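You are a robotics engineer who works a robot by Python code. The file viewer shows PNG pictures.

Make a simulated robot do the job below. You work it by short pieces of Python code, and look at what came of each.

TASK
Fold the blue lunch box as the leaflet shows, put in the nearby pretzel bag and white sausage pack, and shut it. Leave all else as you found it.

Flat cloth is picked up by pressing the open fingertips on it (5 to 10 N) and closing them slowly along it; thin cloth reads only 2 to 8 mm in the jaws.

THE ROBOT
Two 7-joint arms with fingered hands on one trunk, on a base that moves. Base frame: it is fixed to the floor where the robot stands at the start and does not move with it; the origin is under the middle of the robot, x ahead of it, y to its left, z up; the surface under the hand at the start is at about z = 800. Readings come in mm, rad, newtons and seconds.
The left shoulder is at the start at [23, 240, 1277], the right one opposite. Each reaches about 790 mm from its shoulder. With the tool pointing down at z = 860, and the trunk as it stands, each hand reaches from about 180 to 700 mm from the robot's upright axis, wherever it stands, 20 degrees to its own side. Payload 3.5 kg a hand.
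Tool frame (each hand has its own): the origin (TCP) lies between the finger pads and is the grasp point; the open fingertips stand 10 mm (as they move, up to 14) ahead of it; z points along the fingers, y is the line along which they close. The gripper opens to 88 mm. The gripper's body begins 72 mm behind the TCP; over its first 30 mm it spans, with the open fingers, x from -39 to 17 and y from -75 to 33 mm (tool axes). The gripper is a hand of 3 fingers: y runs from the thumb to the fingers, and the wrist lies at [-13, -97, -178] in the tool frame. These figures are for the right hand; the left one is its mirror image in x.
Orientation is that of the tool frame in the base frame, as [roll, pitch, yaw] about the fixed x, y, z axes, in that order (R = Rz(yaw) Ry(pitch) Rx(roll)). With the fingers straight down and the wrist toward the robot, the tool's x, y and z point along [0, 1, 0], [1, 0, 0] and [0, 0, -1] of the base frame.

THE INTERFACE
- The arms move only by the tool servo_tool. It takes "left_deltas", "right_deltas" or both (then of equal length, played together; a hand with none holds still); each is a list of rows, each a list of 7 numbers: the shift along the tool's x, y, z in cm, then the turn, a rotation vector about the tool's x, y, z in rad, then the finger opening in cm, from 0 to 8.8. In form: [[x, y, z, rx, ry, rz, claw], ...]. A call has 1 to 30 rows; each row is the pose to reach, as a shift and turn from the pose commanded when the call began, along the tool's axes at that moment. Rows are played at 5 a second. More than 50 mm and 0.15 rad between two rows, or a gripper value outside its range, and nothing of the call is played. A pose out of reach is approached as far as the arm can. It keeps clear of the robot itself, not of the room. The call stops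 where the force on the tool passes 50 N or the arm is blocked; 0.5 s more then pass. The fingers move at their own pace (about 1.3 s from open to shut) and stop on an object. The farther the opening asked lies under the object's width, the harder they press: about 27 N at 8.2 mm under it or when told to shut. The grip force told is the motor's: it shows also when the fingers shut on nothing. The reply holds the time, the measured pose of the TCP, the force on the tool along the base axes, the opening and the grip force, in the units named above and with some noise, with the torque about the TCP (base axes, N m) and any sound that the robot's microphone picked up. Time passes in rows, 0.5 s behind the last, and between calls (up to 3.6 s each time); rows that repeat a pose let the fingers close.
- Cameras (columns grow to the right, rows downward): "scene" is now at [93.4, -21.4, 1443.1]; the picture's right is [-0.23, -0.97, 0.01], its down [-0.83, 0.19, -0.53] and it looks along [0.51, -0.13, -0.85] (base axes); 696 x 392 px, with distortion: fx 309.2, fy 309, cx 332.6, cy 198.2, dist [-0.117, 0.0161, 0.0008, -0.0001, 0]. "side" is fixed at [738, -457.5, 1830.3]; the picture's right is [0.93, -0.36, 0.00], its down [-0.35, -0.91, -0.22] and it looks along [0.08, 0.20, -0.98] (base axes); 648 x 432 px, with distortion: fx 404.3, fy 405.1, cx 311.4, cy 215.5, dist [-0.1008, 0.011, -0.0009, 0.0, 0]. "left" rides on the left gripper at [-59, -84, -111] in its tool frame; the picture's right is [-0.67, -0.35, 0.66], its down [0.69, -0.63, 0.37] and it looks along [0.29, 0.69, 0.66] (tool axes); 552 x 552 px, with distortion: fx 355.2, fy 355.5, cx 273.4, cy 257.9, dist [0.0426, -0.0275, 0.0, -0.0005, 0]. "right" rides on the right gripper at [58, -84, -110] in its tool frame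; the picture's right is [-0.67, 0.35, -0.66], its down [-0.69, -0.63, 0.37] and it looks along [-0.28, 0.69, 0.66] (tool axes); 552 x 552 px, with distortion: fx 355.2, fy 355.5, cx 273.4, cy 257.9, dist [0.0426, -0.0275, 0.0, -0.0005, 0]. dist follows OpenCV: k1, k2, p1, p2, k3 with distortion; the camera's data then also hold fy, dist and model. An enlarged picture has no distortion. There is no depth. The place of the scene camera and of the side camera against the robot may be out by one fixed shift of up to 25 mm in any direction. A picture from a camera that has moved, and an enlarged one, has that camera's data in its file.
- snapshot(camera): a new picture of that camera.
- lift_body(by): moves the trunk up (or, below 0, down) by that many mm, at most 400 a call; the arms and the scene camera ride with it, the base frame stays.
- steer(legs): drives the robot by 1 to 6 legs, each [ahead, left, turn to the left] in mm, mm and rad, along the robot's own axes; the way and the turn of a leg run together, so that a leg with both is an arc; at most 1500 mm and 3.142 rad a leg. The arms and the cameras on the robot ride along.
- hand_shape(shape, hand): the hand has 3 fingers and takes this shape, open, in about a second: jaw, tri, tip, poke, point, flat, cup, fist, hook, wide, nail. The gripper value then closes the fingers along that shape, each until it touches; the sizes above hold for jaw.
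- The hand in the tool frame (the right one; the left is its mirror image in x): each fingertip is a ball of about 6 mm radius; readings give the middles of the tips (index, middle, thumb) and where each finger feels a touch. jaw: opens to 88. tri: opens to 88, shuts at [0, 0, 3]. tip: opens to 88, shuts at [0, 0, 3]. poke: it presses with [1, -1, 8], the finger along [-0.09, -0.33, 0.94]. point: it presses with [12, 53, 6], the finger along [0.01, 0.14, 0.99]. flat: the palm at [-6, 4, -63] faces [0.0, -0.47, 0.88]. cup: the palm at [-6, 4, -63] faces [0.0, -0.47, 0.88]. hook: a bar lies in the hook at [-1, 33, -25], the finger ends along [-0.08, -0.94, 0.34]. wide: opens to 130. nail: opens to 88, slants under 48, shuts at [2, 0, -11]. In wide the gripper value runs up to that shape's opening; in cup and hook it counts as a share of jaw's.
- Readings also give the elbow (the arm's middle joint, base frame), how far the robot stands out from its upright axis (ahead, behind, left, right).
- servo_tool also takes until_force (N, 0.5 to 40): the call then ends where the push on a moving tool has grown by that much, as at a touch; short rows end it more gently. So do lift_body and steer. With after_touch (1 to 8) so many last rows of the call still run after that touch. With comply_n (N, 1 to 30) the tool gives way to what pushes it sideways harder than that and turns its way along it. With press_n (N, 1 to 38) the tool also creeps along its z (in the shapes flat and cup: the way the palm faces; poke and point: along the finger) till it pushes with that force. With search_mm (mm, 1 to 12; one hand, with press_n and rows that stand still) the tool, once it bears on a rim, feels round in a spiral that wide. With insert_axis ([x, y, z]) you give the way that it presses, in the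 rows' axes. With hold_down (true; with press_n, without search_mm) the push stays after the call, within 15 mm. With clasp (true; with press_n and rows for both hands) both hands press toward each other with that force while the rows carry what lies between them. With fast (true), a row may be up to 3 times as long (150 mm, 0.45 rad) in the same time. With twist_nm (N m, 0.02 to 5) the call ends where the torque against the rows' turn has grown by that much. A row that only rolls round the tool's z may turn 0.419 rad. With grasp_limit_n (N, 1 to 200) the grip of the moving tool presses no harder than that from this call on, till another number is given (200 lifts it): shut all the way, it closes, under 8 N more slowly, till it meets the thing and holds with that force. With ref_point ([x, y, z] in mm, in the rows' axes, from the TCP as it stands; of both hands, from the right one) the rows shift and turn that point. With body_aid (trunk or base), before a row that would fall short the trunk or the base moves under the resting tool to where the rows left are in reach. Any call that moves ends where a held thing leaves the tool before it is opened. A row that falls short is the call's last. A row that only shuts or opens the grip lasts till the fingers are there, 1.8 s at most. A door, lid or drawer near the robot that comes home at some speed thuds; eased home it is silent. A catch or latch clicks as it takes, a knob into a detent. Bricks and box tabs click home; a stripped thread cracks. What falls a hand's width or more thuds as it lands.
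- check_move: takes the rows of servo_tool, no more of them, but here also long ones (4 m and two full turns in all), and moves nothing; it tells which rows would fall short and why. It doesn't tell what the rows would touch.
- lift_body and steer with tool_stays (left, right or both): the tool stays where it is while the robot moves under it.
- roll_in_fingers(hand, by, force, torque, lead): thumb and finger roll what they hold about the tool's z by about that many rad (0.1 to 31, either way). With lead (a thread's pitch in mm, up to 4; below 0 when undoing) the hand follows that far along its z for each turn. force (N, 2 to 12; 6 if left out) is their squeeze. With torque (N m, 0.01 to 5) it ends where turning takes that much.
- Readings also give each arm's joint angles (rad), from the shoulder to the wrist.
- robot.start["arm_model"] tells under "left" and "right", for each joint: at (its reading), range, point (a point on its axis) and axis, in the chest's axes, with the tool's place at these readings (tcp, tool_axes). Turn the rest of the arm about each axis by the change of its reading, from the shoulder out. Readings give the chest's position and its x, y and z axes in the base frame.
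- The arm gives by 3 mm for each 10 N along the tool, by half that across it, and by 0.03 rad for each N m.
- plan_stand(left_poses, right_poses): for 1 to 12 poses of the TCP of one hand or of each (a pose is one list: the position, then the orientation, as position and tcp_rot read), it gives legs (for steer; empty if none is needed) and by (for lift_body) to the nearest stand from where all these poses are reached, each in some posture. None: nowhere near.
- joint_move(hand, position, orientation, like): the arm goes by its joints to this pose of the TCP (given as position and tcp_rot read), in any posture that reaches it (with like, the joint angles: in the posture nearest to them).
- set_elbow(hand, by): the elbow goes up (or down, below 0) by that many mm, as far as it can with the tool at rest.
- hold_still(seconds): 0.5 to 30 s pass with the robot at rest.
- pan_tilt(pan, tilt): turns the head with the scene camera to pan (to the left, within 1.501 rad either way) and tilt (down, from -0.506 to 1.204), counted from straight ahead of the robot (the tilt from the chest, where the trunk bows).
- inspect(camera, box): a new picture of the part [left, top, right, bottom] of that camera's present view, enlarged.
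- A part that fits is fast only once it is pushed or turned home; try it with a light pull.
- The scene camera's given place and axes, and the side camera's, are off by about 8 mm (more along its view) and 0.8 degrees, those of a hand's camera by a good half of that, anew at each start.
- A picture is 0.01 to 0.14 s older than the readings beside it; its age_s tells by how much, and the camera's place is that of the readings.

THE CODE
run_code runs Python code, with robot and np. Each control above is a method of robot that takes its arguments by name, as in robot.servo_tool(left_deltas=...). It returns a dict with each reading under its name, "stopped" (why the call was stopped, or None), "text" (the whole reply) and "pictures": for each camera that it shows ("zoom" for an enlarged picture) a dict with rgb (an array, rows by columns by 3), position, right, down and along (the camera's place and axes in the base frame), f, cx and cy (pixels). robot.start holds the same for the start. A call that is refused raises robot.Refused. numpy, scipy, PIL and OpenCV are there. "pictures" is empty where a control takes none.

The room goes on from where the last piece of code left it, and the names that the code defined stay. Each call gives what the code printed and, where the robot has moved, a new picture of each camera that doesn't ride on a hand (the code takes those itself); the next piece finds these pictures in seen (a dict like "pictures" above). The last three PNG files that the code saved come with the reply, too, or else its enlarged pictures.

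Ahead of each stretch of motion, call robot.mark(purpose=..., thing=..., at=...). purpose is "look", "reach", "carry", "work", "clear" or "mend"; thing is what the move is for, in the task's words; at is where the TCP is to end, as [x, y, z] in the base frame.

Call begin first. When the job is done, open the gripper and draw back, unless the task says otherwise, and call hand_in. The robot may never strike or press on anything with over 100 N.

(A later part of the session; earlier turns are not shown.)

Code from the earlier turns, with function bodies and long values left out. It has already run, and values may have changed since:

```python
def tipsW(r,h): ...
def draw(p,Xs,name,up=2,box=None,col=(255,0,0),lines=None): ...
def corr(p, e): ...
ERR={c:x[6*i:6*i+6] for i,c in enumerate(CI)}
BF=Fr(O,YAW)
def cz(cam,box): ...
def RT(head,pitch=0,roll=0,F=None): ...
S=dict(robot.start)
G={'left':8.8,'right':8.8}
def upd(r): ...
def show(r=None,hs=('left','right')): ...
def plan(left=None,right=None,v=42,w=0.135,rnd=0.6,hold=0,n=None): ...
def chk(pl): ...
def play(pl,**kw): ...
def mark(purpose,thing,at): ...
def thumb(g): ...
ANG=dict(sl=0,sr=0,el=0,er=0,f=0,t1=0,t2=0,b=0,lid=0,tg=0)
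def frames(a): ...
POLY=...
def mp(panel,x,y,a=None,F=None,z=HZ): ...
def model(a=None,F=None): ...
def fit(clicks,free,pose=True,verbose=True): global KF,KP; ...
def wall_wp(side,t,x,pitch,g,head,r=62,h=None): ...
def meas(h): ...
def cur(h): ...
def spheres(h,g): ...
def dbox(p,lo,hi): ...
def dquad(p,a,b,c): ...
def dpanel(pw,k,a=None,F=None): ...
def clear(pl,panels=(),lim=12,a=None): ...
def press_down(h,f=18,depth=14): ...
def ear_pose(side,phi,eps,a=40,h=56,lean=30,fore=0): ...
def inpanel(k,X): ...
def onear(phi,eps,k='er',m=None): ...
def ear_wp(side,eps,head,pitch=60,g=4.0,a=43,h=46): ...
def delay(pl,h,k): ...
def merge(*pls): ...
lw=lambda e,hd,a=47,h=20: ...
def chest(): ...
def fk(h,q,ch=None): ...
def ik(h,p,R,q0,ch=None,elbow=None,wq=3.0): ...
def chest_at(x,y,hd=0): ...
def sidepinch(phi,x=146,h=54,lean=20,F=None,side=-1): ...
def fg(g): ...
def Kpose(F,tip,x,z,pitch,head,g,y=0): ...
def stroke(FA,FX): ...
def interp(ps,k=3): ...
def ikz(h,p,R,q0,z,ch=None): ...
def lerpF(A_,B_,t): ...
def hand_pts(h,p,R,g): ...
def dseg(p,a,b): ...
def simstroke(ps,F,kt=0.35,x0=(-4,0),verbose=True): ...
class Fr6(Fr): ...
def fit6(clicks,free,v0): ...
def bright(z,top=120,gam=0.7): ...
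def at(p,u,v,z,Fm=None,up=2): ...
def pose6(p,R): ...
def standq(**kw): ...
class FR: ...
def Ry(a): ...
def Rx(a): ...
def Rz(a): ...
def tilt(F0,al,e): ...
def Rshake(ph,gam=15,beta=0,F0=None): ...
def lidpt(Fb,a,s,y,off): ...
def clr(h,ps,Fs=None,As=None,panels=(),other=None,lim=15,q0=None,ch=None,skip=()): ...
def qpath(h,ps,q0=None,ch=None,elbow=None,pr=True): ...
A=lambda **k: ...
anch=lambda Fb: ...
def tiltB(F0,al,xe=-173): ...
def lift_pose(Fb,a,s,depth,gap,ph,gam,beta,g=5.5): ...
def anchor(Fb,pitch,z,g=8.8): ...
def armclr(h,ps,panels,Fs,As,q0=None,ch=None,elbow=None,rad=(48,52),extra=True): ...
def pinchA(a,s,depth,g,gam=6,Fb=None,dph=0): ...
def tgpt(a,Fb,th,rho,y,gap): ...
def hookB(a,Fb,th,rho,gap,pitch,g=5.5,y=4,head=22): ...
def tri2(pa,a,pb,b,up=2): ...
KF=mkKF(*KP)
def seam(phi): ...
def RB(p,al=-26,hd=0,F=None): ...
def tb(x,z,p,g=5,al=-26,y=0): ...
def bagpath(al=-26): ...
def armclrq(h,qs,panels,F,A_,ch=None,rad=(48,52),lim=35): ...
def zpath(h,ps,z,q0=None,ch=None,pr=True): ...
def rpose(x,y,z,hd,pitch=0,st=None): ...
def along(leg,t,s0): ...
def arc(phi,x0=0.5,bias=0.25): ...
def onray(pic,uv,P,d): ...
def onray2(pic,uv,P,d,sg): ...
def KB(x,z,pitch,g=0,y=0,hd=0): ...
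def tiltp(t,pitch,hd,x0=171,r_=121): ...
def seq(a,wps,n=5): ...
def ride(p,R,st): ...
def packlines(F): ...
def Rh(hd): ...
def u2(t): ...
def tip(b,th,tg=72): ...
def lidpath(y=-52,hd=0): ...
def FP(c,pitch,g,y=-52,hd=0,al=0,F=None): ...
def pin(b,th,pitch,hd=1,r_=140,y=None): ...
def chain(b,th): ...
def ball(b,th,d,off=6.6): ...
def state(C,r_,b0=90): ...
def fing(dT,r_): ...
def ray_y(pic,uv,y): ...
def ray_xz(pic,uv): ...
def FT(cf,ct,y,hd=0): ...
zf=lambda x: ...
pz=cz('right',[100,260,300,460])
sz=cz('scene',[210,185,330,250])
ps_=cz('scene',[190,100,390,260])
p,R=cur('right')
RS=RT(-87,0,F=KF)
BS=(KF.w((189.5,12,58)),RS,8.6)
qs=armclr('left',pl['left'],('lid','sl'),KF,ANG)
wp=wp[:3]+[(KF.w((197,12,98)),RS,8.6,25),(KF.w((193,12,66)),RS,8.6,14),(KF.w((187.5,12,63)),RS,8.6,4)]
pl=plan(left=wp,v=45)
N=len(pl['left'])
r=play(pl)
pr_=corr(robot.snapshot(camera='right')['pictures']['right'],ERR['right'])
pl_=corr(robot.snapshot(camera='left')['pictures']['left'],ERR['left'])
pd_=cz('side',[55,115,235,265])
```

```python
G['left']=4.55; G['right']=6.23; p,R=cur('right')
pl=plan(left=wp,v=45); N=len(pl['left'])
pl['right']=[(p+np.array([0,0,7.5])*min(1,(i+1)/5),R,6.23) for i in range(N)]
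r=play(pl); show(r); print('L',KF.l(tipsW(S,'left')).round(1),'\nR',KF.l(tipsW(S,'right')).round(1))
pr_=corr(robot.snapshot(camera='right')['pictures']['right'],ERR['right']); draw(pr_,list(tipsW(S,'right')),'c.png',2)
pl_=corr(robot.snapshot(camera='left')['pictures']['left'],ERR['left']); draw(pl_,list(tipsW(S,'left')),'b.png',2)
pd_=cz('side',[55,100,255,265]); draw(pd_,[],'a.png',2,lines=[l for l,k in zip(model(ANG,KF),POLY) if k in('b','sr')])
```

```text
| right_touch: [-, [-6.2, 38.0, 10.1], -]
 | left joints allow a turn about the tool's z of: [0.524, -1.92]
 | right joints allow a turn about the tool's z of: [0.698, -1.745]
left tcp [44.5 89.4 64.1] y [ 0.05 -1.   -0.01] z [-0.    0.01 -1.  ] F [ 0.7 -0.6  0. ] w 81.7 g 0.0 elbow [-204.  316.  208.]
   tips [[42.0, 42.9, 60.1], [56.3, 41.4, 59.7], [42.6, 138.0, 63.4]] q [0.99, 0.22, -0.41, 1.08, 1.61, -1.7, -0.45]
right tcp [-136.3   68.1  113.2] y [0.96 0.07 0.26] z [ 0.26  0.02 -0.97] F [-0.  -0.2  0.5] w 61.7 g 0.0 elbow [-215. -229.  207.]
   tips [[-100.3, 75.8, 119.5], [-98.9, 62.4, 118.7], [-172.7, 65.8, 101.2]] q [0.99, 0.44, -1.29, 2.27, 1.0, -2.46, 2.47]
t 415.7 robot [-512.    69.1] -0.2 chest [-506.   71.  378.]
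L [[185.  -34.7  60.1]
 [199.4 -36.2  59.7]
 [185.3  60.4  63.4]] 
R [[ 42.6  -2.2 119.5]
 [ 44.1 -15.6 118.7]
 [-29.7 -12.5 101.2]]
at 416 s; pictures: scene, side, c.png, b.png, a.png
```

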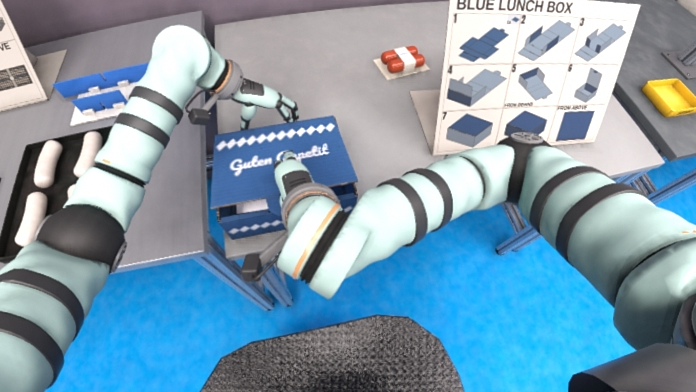

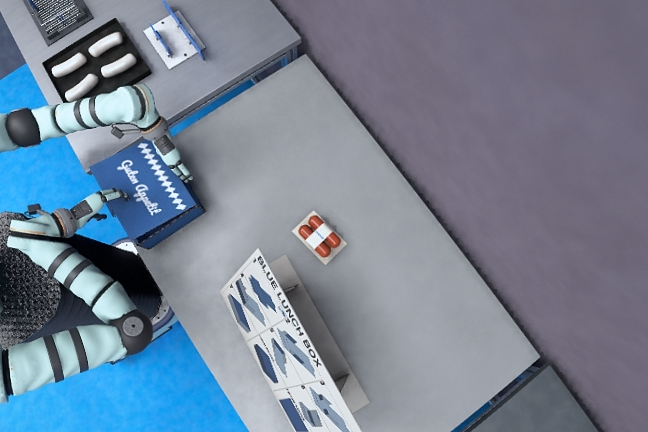

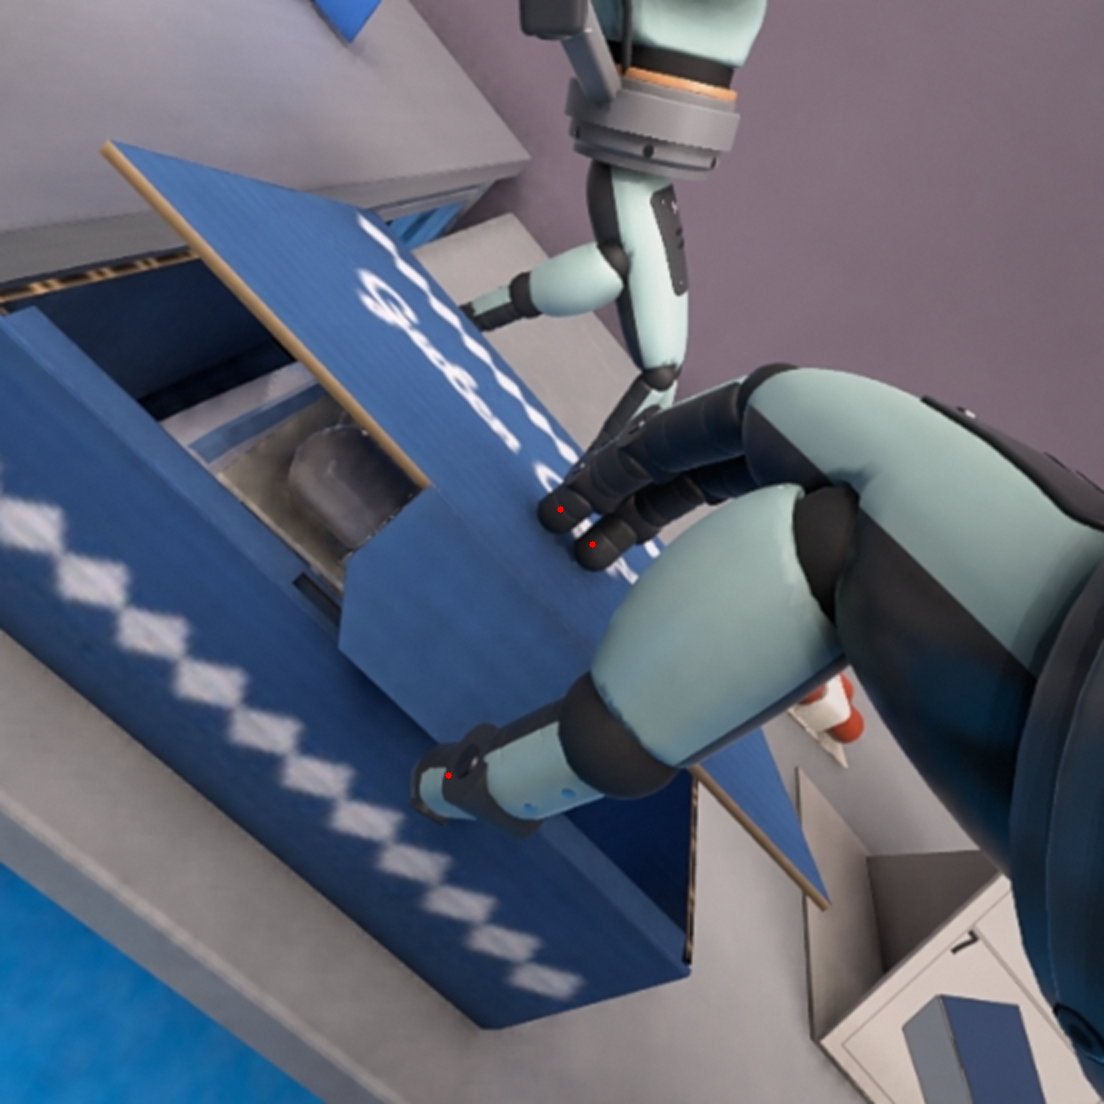

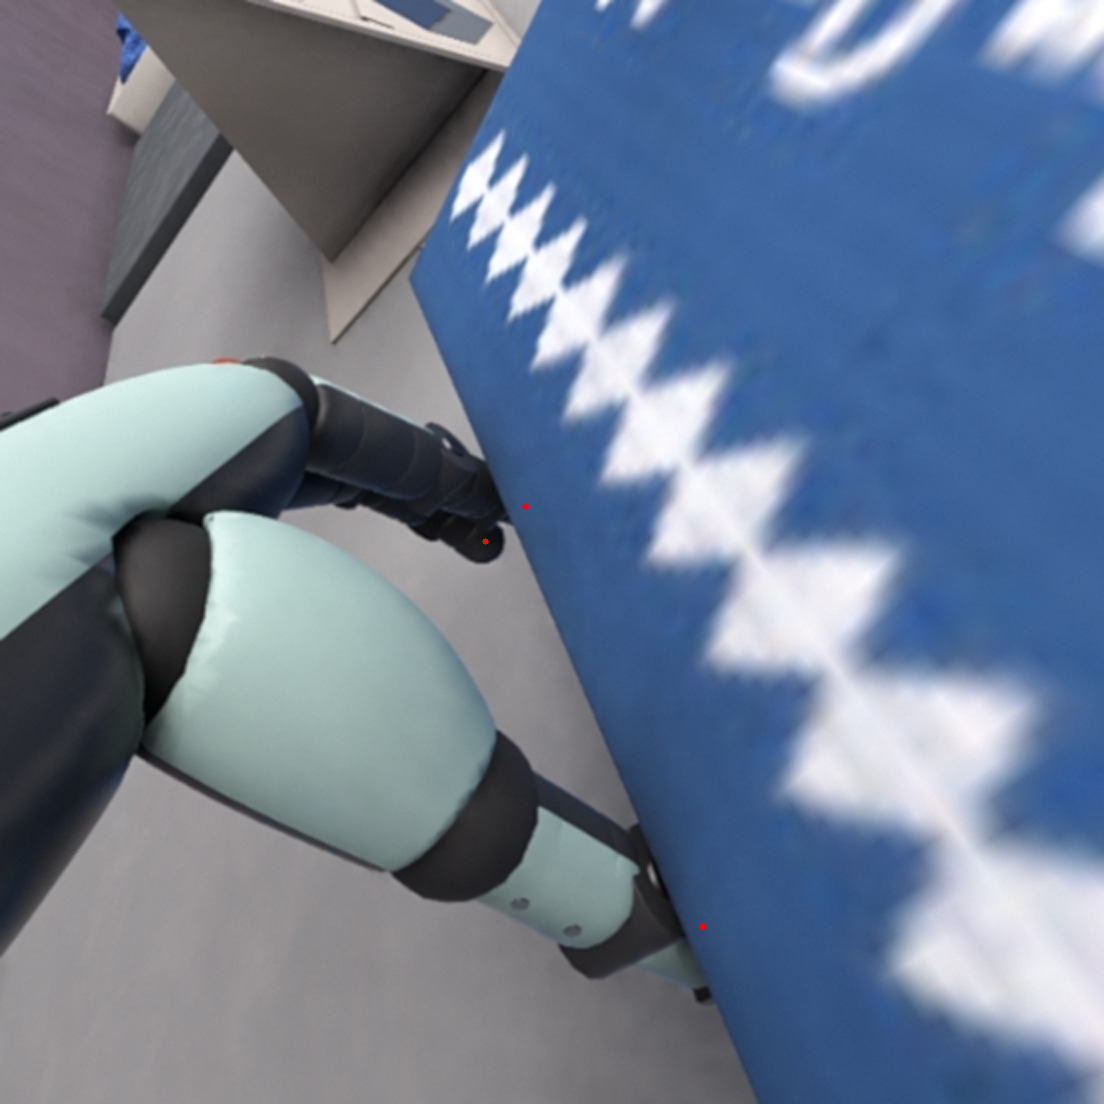

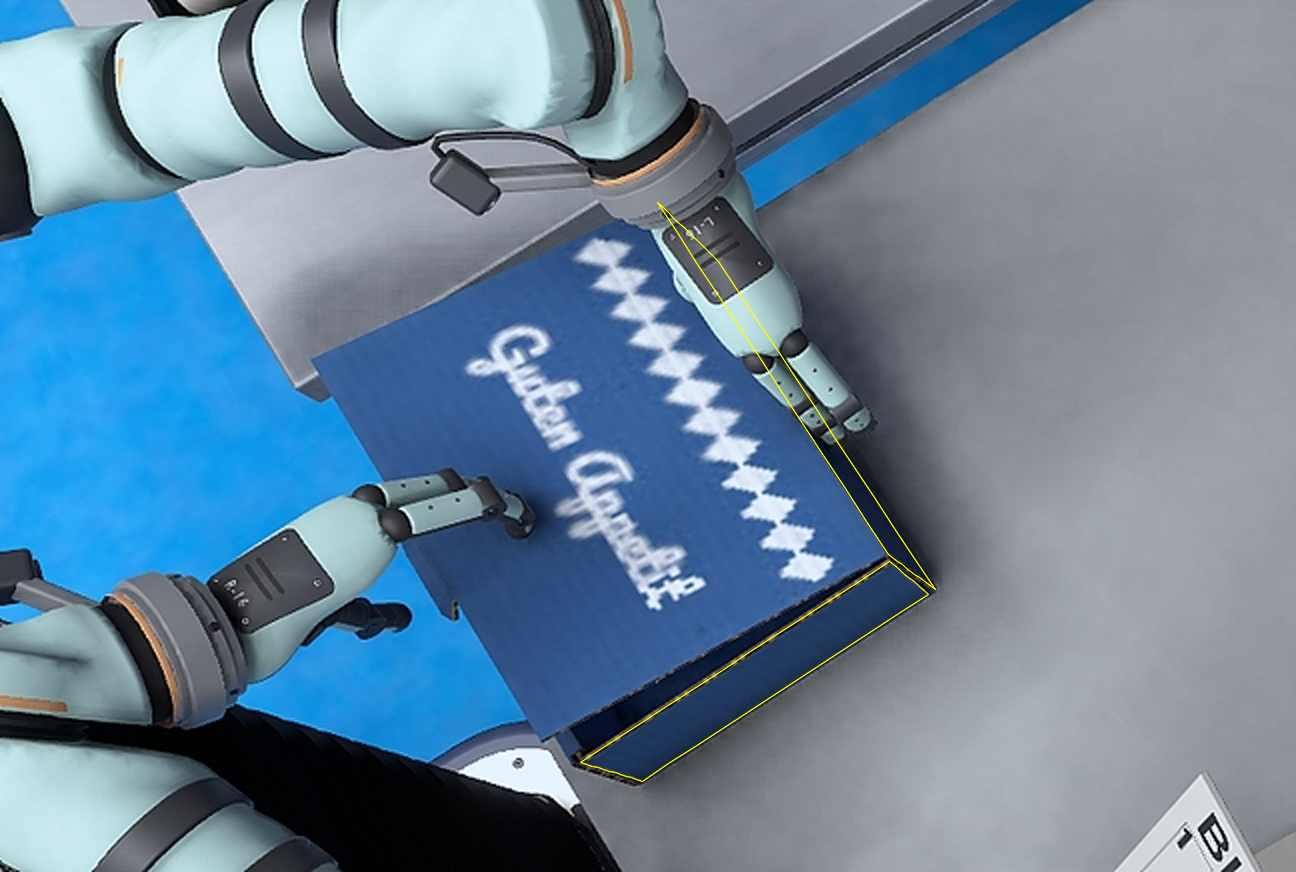

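```python
def tongue(pic,base,tipL,slotF,slotR):
    sf=at(pic,*slotF,81,KF); sr_=at(pic,*slotR,81,KF); print('slot front/rear',sf.round(1),sr_.round(1))
    yc=sf[1]-32.3
    B=ray_y(pic,base,yc+29.7); T=ray_y(pic,tipL,yc+17.8); print('base',B.round(1),'tip',T.round(1),'len',np.hypot(*(B-T)[[0,2]]).round(1))
    return sf,sr_
sf,sr_=tongue(pr_,(432,484),(338,646),(292,583),(302,572))
p,R=cur('right'); Cn=KF.l(p+R@(fg(6.23)+[-2,0,0])); Tn=KF.l(p+R@thumb(6.23)); print(Cn.round(1),Tn.round(1))
for z in (116,118,120,122): print(z,at(pr_,432,484,z,KF).round(1))
for z in (84,86,88,90): print(z,at(pr_,338,646,z,KF).round(1))
```

```text
slot front/rear [-2.1 31.1 81. ] [ 2.3 31.2 81. ]
base [ -5.   28.5 126.7] tip [-15.4  16.6  90.7] len 37.4
[ 43.3  -9.3 120.5] [-28.5 -12.8 101.6]
116 [ 11.7  26.9 116. ]
118 [  8.6  27.2 118. ]
120 [  5.5  27.5 120. ]
122 [  2.4  27.8 122. ]
84 [-9.1 15.1 84. ]
86 [-10.9  15.6  86. ]
88 [-12.8  16.   88. ]
90 [-14.7  16.4  90. ]
at 416 s; pictures: none, as the robot has not moved
```

```python
def rel(h,ds,g=None,**kw):
    p,R=cur(h); g=G[h] if g is None else g
    rows=[list((KF.R@np.array(d,float))@R/10)+[0,0,0,g] for d in ds]
    r=upd(robot.servo_tool(**{h+'_deltas':rows},**kw)); G[h]=g; return r
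def look():
    global pr_,pz,sz
    pr_=corr(robot.snapshot(camera='right')['pictures']['right'],ERR['right']); draw(pr_,list(tipsW(S,'right')),'c.png',2)
    pz=cz('right',[110,250,290,430]); draw(pz,[],'a.png',2)
    sz=cz('scene',[210,180,330,245]); draw(sz,[],'b.png',2)
    print('R',KF.l(tipsW(S,'right')).round(1).tolist(),'mean F R',(np.array(S['right_mean force'])@KF.R).round(2),'L',(np.array(S['left_mean force'])@KF.R).round(2))
mark('work','blue lunch box lid tongue',p+KF.R@[22,0,-5])
r=rel('right',[(x,0,-x*0.225) for x in (3,8,13,17,20,22,22,22)]); show(r,('right',)); look()
```

```text
| left_mean force: [0.52, 0.27, -0.14]
 | right_mean force: [-0.72, -0.62, 0.89]
 | right_touch: [-, [-6.5, 37.9, 9.5], [0.5, -33.1, 5.5]]
 | right joints allow a turn about the tool's z of: [0.349, -1.745]
right tcp [-114.    69.7  108.1] y [0.96 0.07 0.26] z [ 0.26  0.02 -0.97] F [-1.3 -0.6  1.7] w 61.6 g 0.0 elbow [-205. -235.  223.]
   tips [[-77.4, 78.7, 114.0], [-76.8, 63.2, 115.0], [-150.5, 67.4, 96.0]] q [1.04, 0.48, -1.3, 2.21, 0.94, -2.31, 2.4]
t 417.8 robot [-512.    69.1] -0.2 chest [-506.   71.  378.]
R [[65.6, 0.8, 114.0], [66.2, -14.7, 115.0], [-7.5, -10.8, 96.0]] mean F R [-0.85 -0.43  0.89] L [ 0.57  0.14 -0.14]
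at 418 s; pictures: scene, side, c.png, a.png, b.png
```

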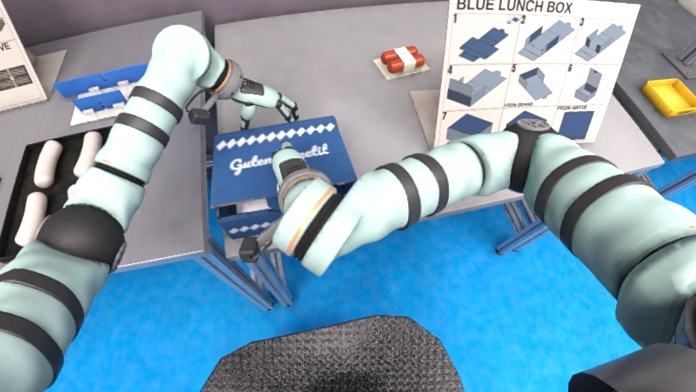

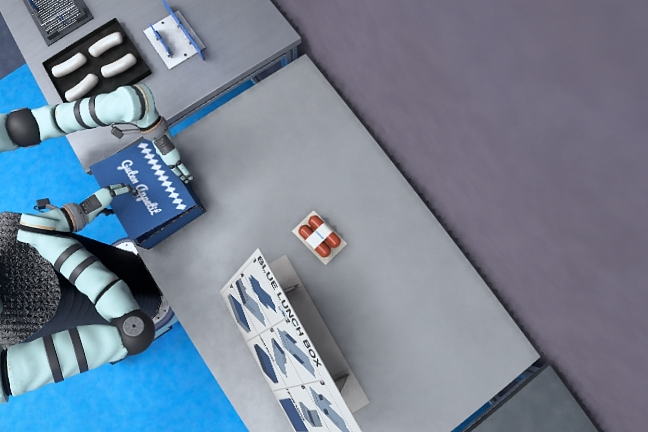

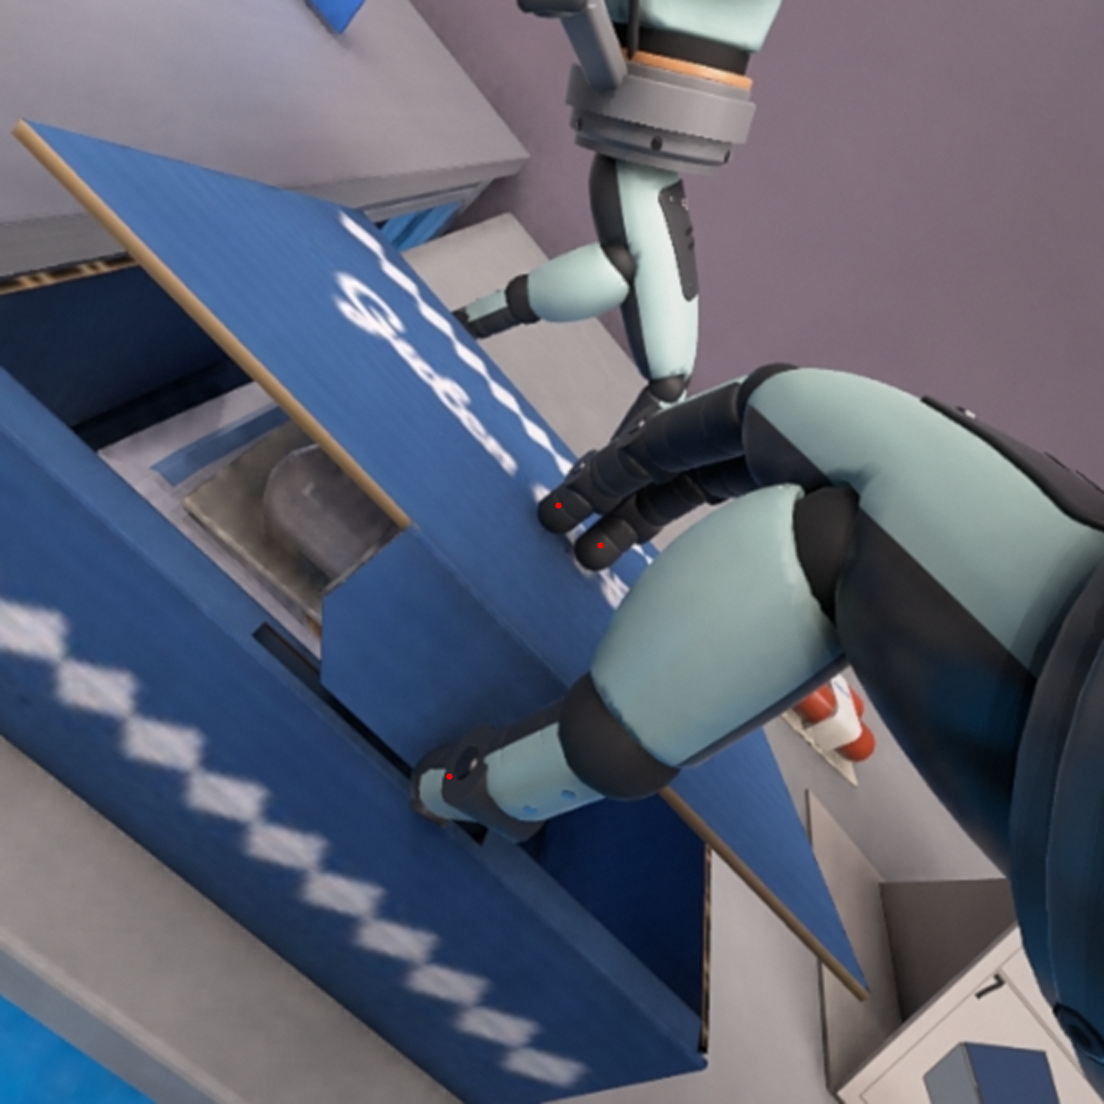

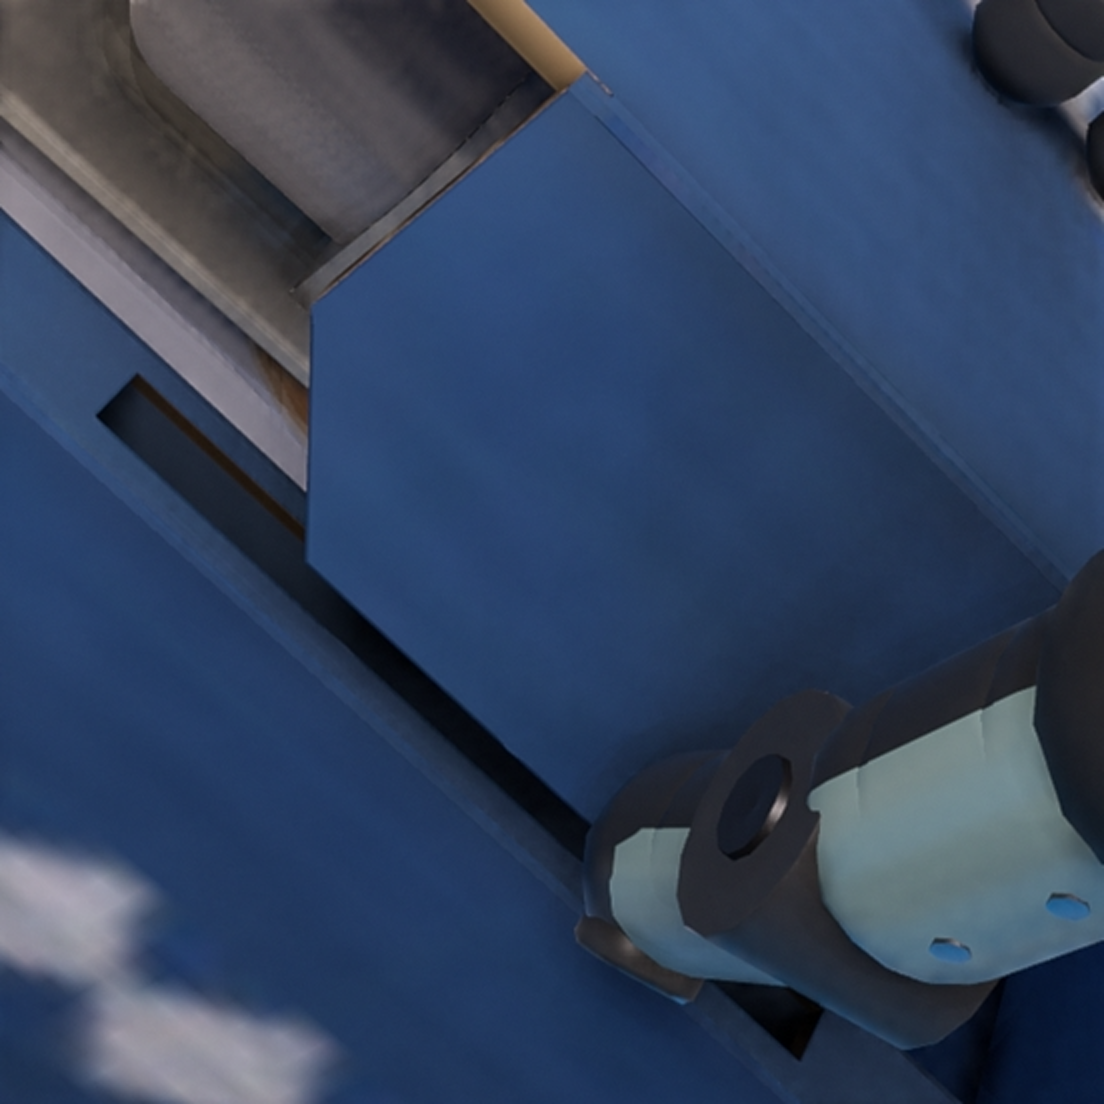

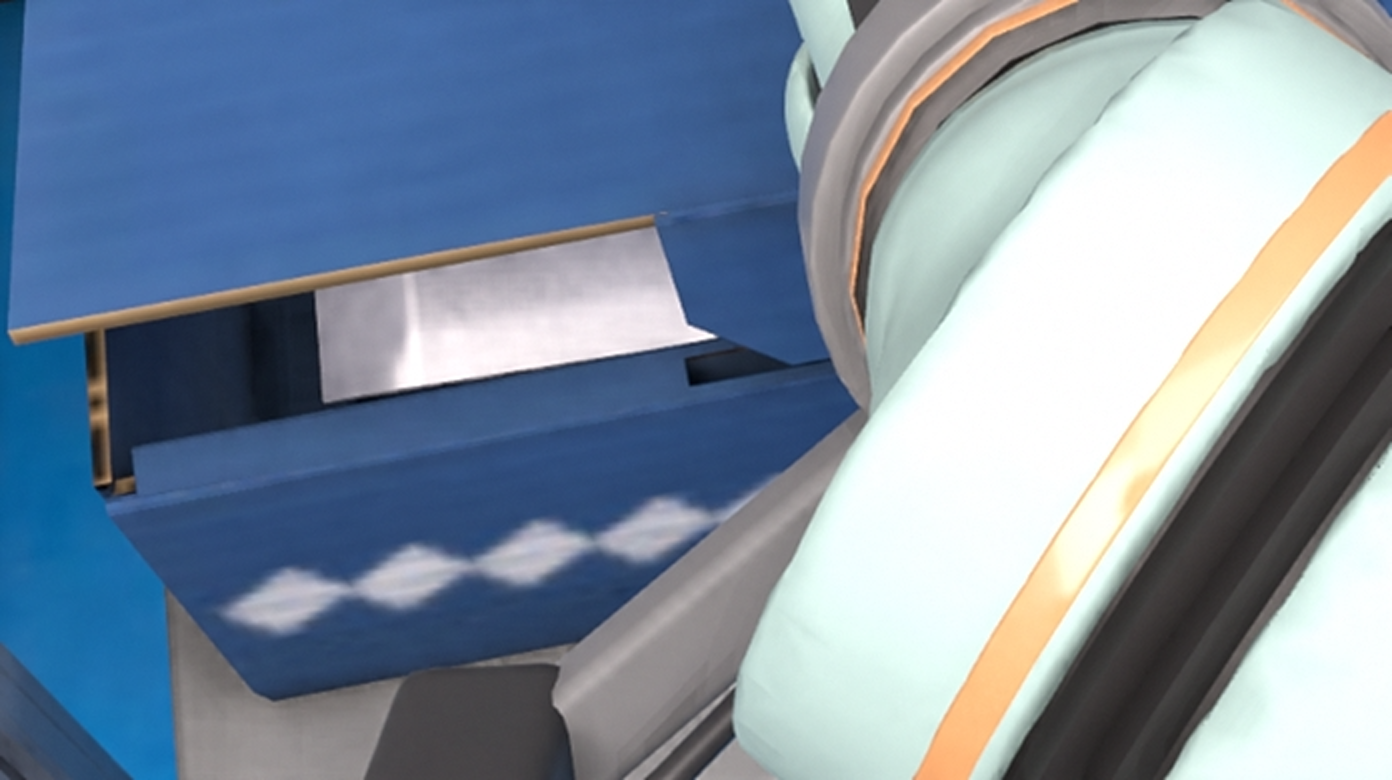

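```python
sf=at(pz,97,415,81,KF); sr_=at(pz,137,374,81,KF); sfr=at(pz,800,1061,81,KF); print(sf.round(1),sr_.round(1),sfr.round(1))
sf2=at(sz,690,385,81,KF); sr2=at(sz,687,358,81,KF); print(sf2.round(1),sr2.round(1))
for z in (120,121,122,123): print('base',z,(at(pz,572,88,z,KF)-sf).round(1),(at(sz,658,222,z,KF)-sf2).round(1))
for z in (83,84,85,86,87,88): print('tip',z,(at(pz,306,560,z,KF)-sf).round(1),(at(sz,790,364,z,KF)-sf2).round(1))
```

```text
[-1.4 31.7 81. ] [ 2.9 31.7 81. ] [ -1.4 -32.4  81. ]
[-2.8 33.9 81. ] [ 1.4 33.8 81. ]
base 120 [ 5.6 -3.4 39. ] [ 5.  -2.7 39. ]
base 121 [ 4.2 -3.2 40. ] [ 4.4 -2.8 40. ]
base 122 [ 2.9 -3.  41. ] [ 3.9 -2.9 41. ]
base 123 [ 1.6 -2.9 42. ] [ 3.3 -3.  42. ]
tip 83 [  1.  -15.5   2. ] [ -0.7 -14.1   2. ]
tip 84 [  0.1 -15.3   3. ] [ -1.1 -14.2   3. ]
tip 85 [ -0.7 -15.    4. ] [ -1.6 -14.3   4. ]
tip 86 [ -1.6 -14.8   5. ] [ -2.1 -14.3   5. ]
tip 87 [ -2.4 -14.6   6. ] [ -2.6 -14.4   6. ]
tip 88 [ -3.3 -14.4   7. ] [ -3.1 -14.5   7. ]
at 418 s; pictures: none, as the robot has not moved
```

```python
r=rel('right',[(1.2,0,-0.3),(2.1,0,-1.0),(2.1,0,-2.5),(2.1,0,-4.0),(2.1,0,-5.5),(2.1,0,-5.5),(2.1,0,-5.5)],until_force=2.5); show(r,('right',)); look()
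```

```text
STOPPED: stopped in row 6 (right hand): the force on the tool changed by as much as was asked; the commanded pose now lies on the row's line, as far along as the tool got
 | left_touch: [[-12.0, 43.3, -15.6], -, [-8.4, -44.8, -17.1]]
 | right_touch: [-, [-6.5, 37.3, 10.1], [-1.2, -32.4, 4.2]]
 | right joints allow a turn about the tool's z of: [0.698, -2.618]
 | stopped in row 6 (right hand): the force on the tool changed by as much as was asked; the commanded pose now lies on the row's line, as far along as the tool got
right tcp [-112.4   67.9  103.9] y [0.96 0.07 0.26] z [ 0.26  0.02 -0.97] F [-1.  -0.8  1.7] w 60.2 g 0.1 elbow [-202. -235.  230.]
   tips [[-75.8, 75.9, 111.1], [-75.2, 61.4, 110.8], [-147.6, 64.8, 92.7]] q [1.05, 0.48, -1.32, 2.2, 0.92, -2.27, 2.4]
t 419.4 robot [-512.    69.1] -0.2 chest [-506.   71.  379.]
R [[67.1, -2.1, 111.1], [67.8, -16.6, 110.8], [-4.6, -13.4, 92.7]] mean F R [-0.85 -0.43  0.89] L [ 0.57  0.14 -0.14]
at 421 s; pictures: scene, side, c.png, a.png, b.png
```

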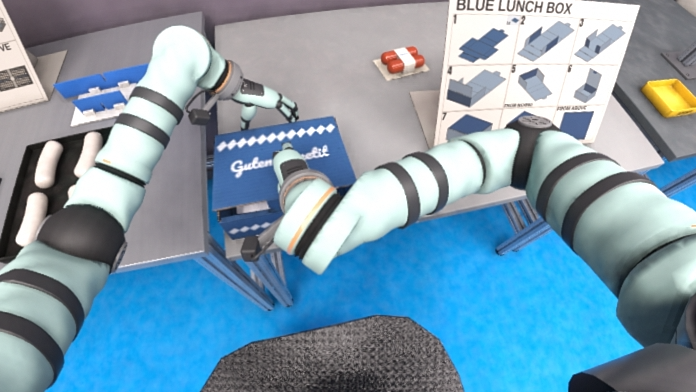

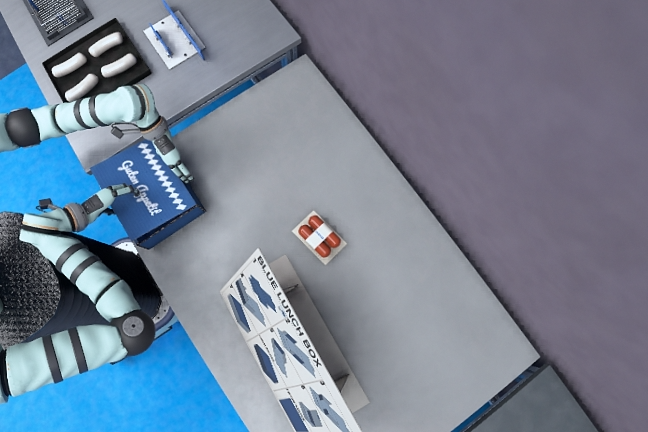

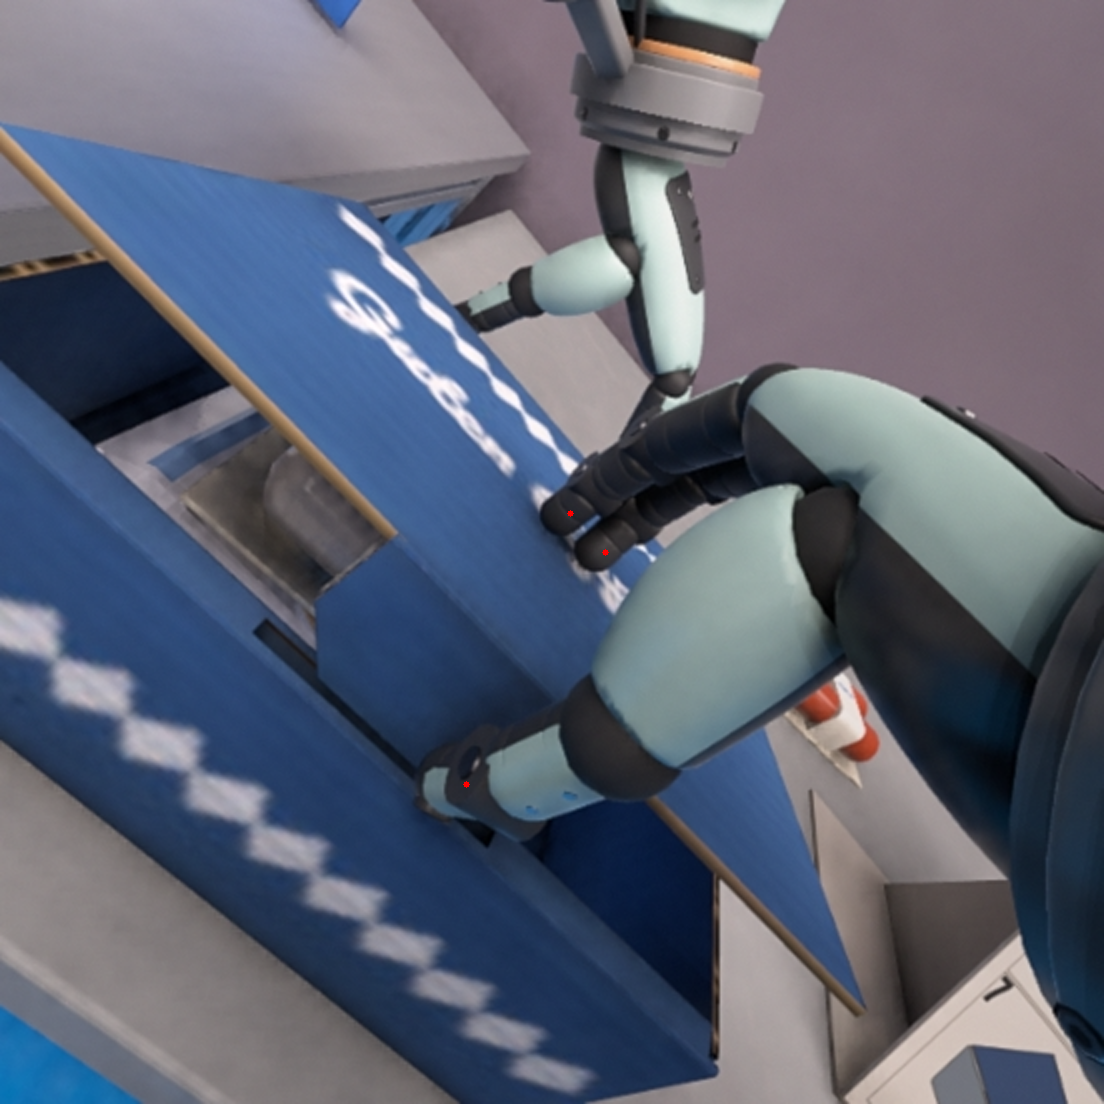

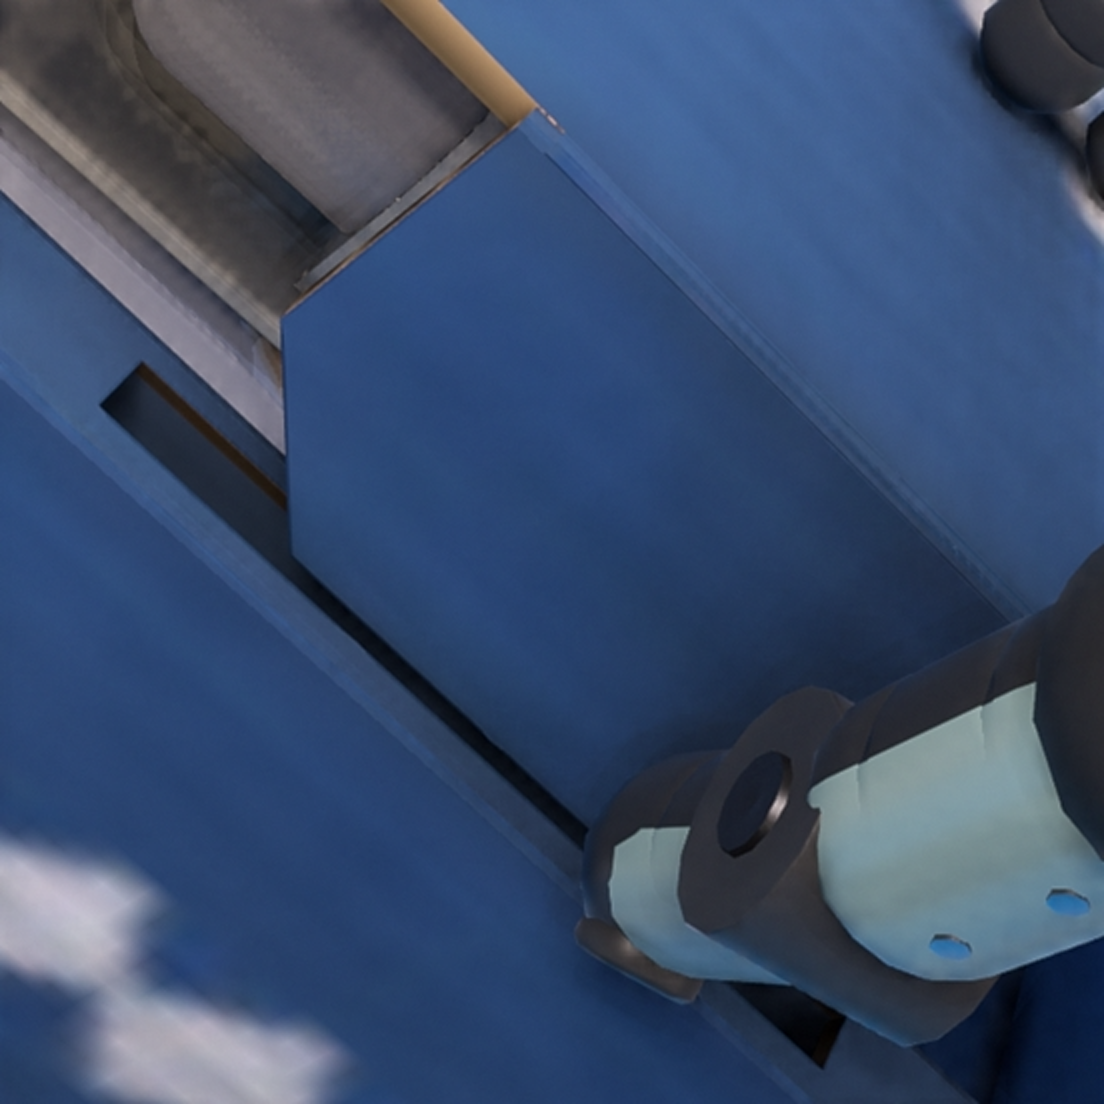

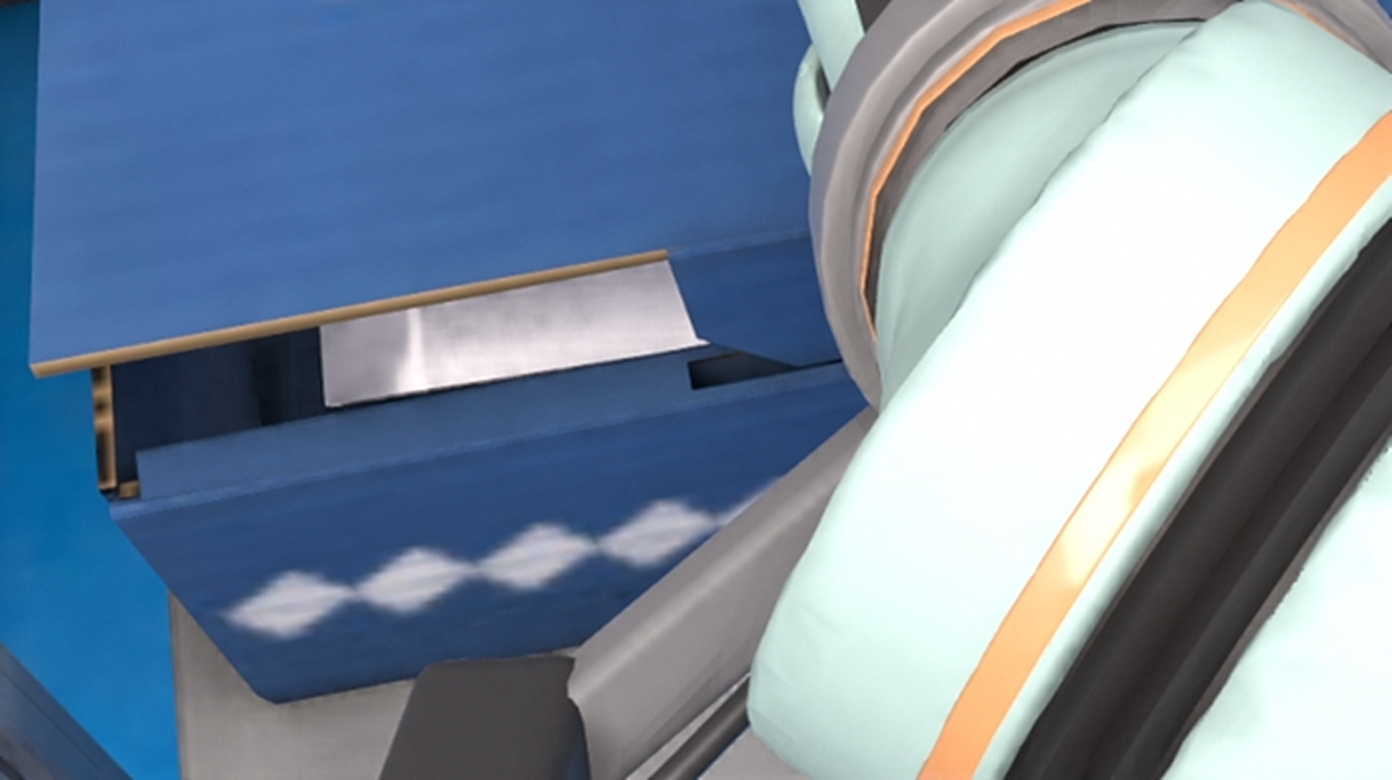

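```python
r=rel('right',[(-0.8,0,-0.2),(-1.5,0,-0.6),(-2.0,0,-1.3),(-2.2,0,-2.3),(-2.4,0,-3.6),(-2.4,0,-3.6),(-2.4,0,-3.6)],until_force=4); show(r,('right',)); look()
```

```text
STOPPED: stopped in row 6 (right hand): the force on the tool changed by as much as was asked; the commanded pose now lies on the row's line, as far along as the tool got
 | right_touch: [-, [-6.8, 37.7, 10.0], -]
 | right joints allow a turn about the tool's z of: [0.698, -2.618]
 | stopped in row 6 (right hand): the force on the tool changed by as much as was asked; the commanded pose now lies on the row's line, as far along as the tool got
right tcp [-112.7   68.6  102.8] y [0.96 0.07 0.27] z [ 0.27  0.02 -0.96] F [ 1.2 -1.2  2. ] w 63.9 g 0.0 elbow [-203. -235.  227.]
   tips [[-76.4, 77.8, 110.5], [-75.2, 62.3, 108.0], [-148.1, 65.7, 89.5]] q [1.04, 0.48, -1.32, 2.2, 0.91, -2.28, 2.4]
t 422.5 robot [-512.    69.1] -0.2 chest [-506.   71.  379.]
R [[66.6, -0.2, 110.5], [67.9, -15.7, 108.0], [-5.1, -12.5, 89.5]] mean F R [-0.85 -0.43  0.89] L [ 0.57  0.14 -0.14]
at 423 s; pictures: scene, side, c.png, a.png, b.png
```

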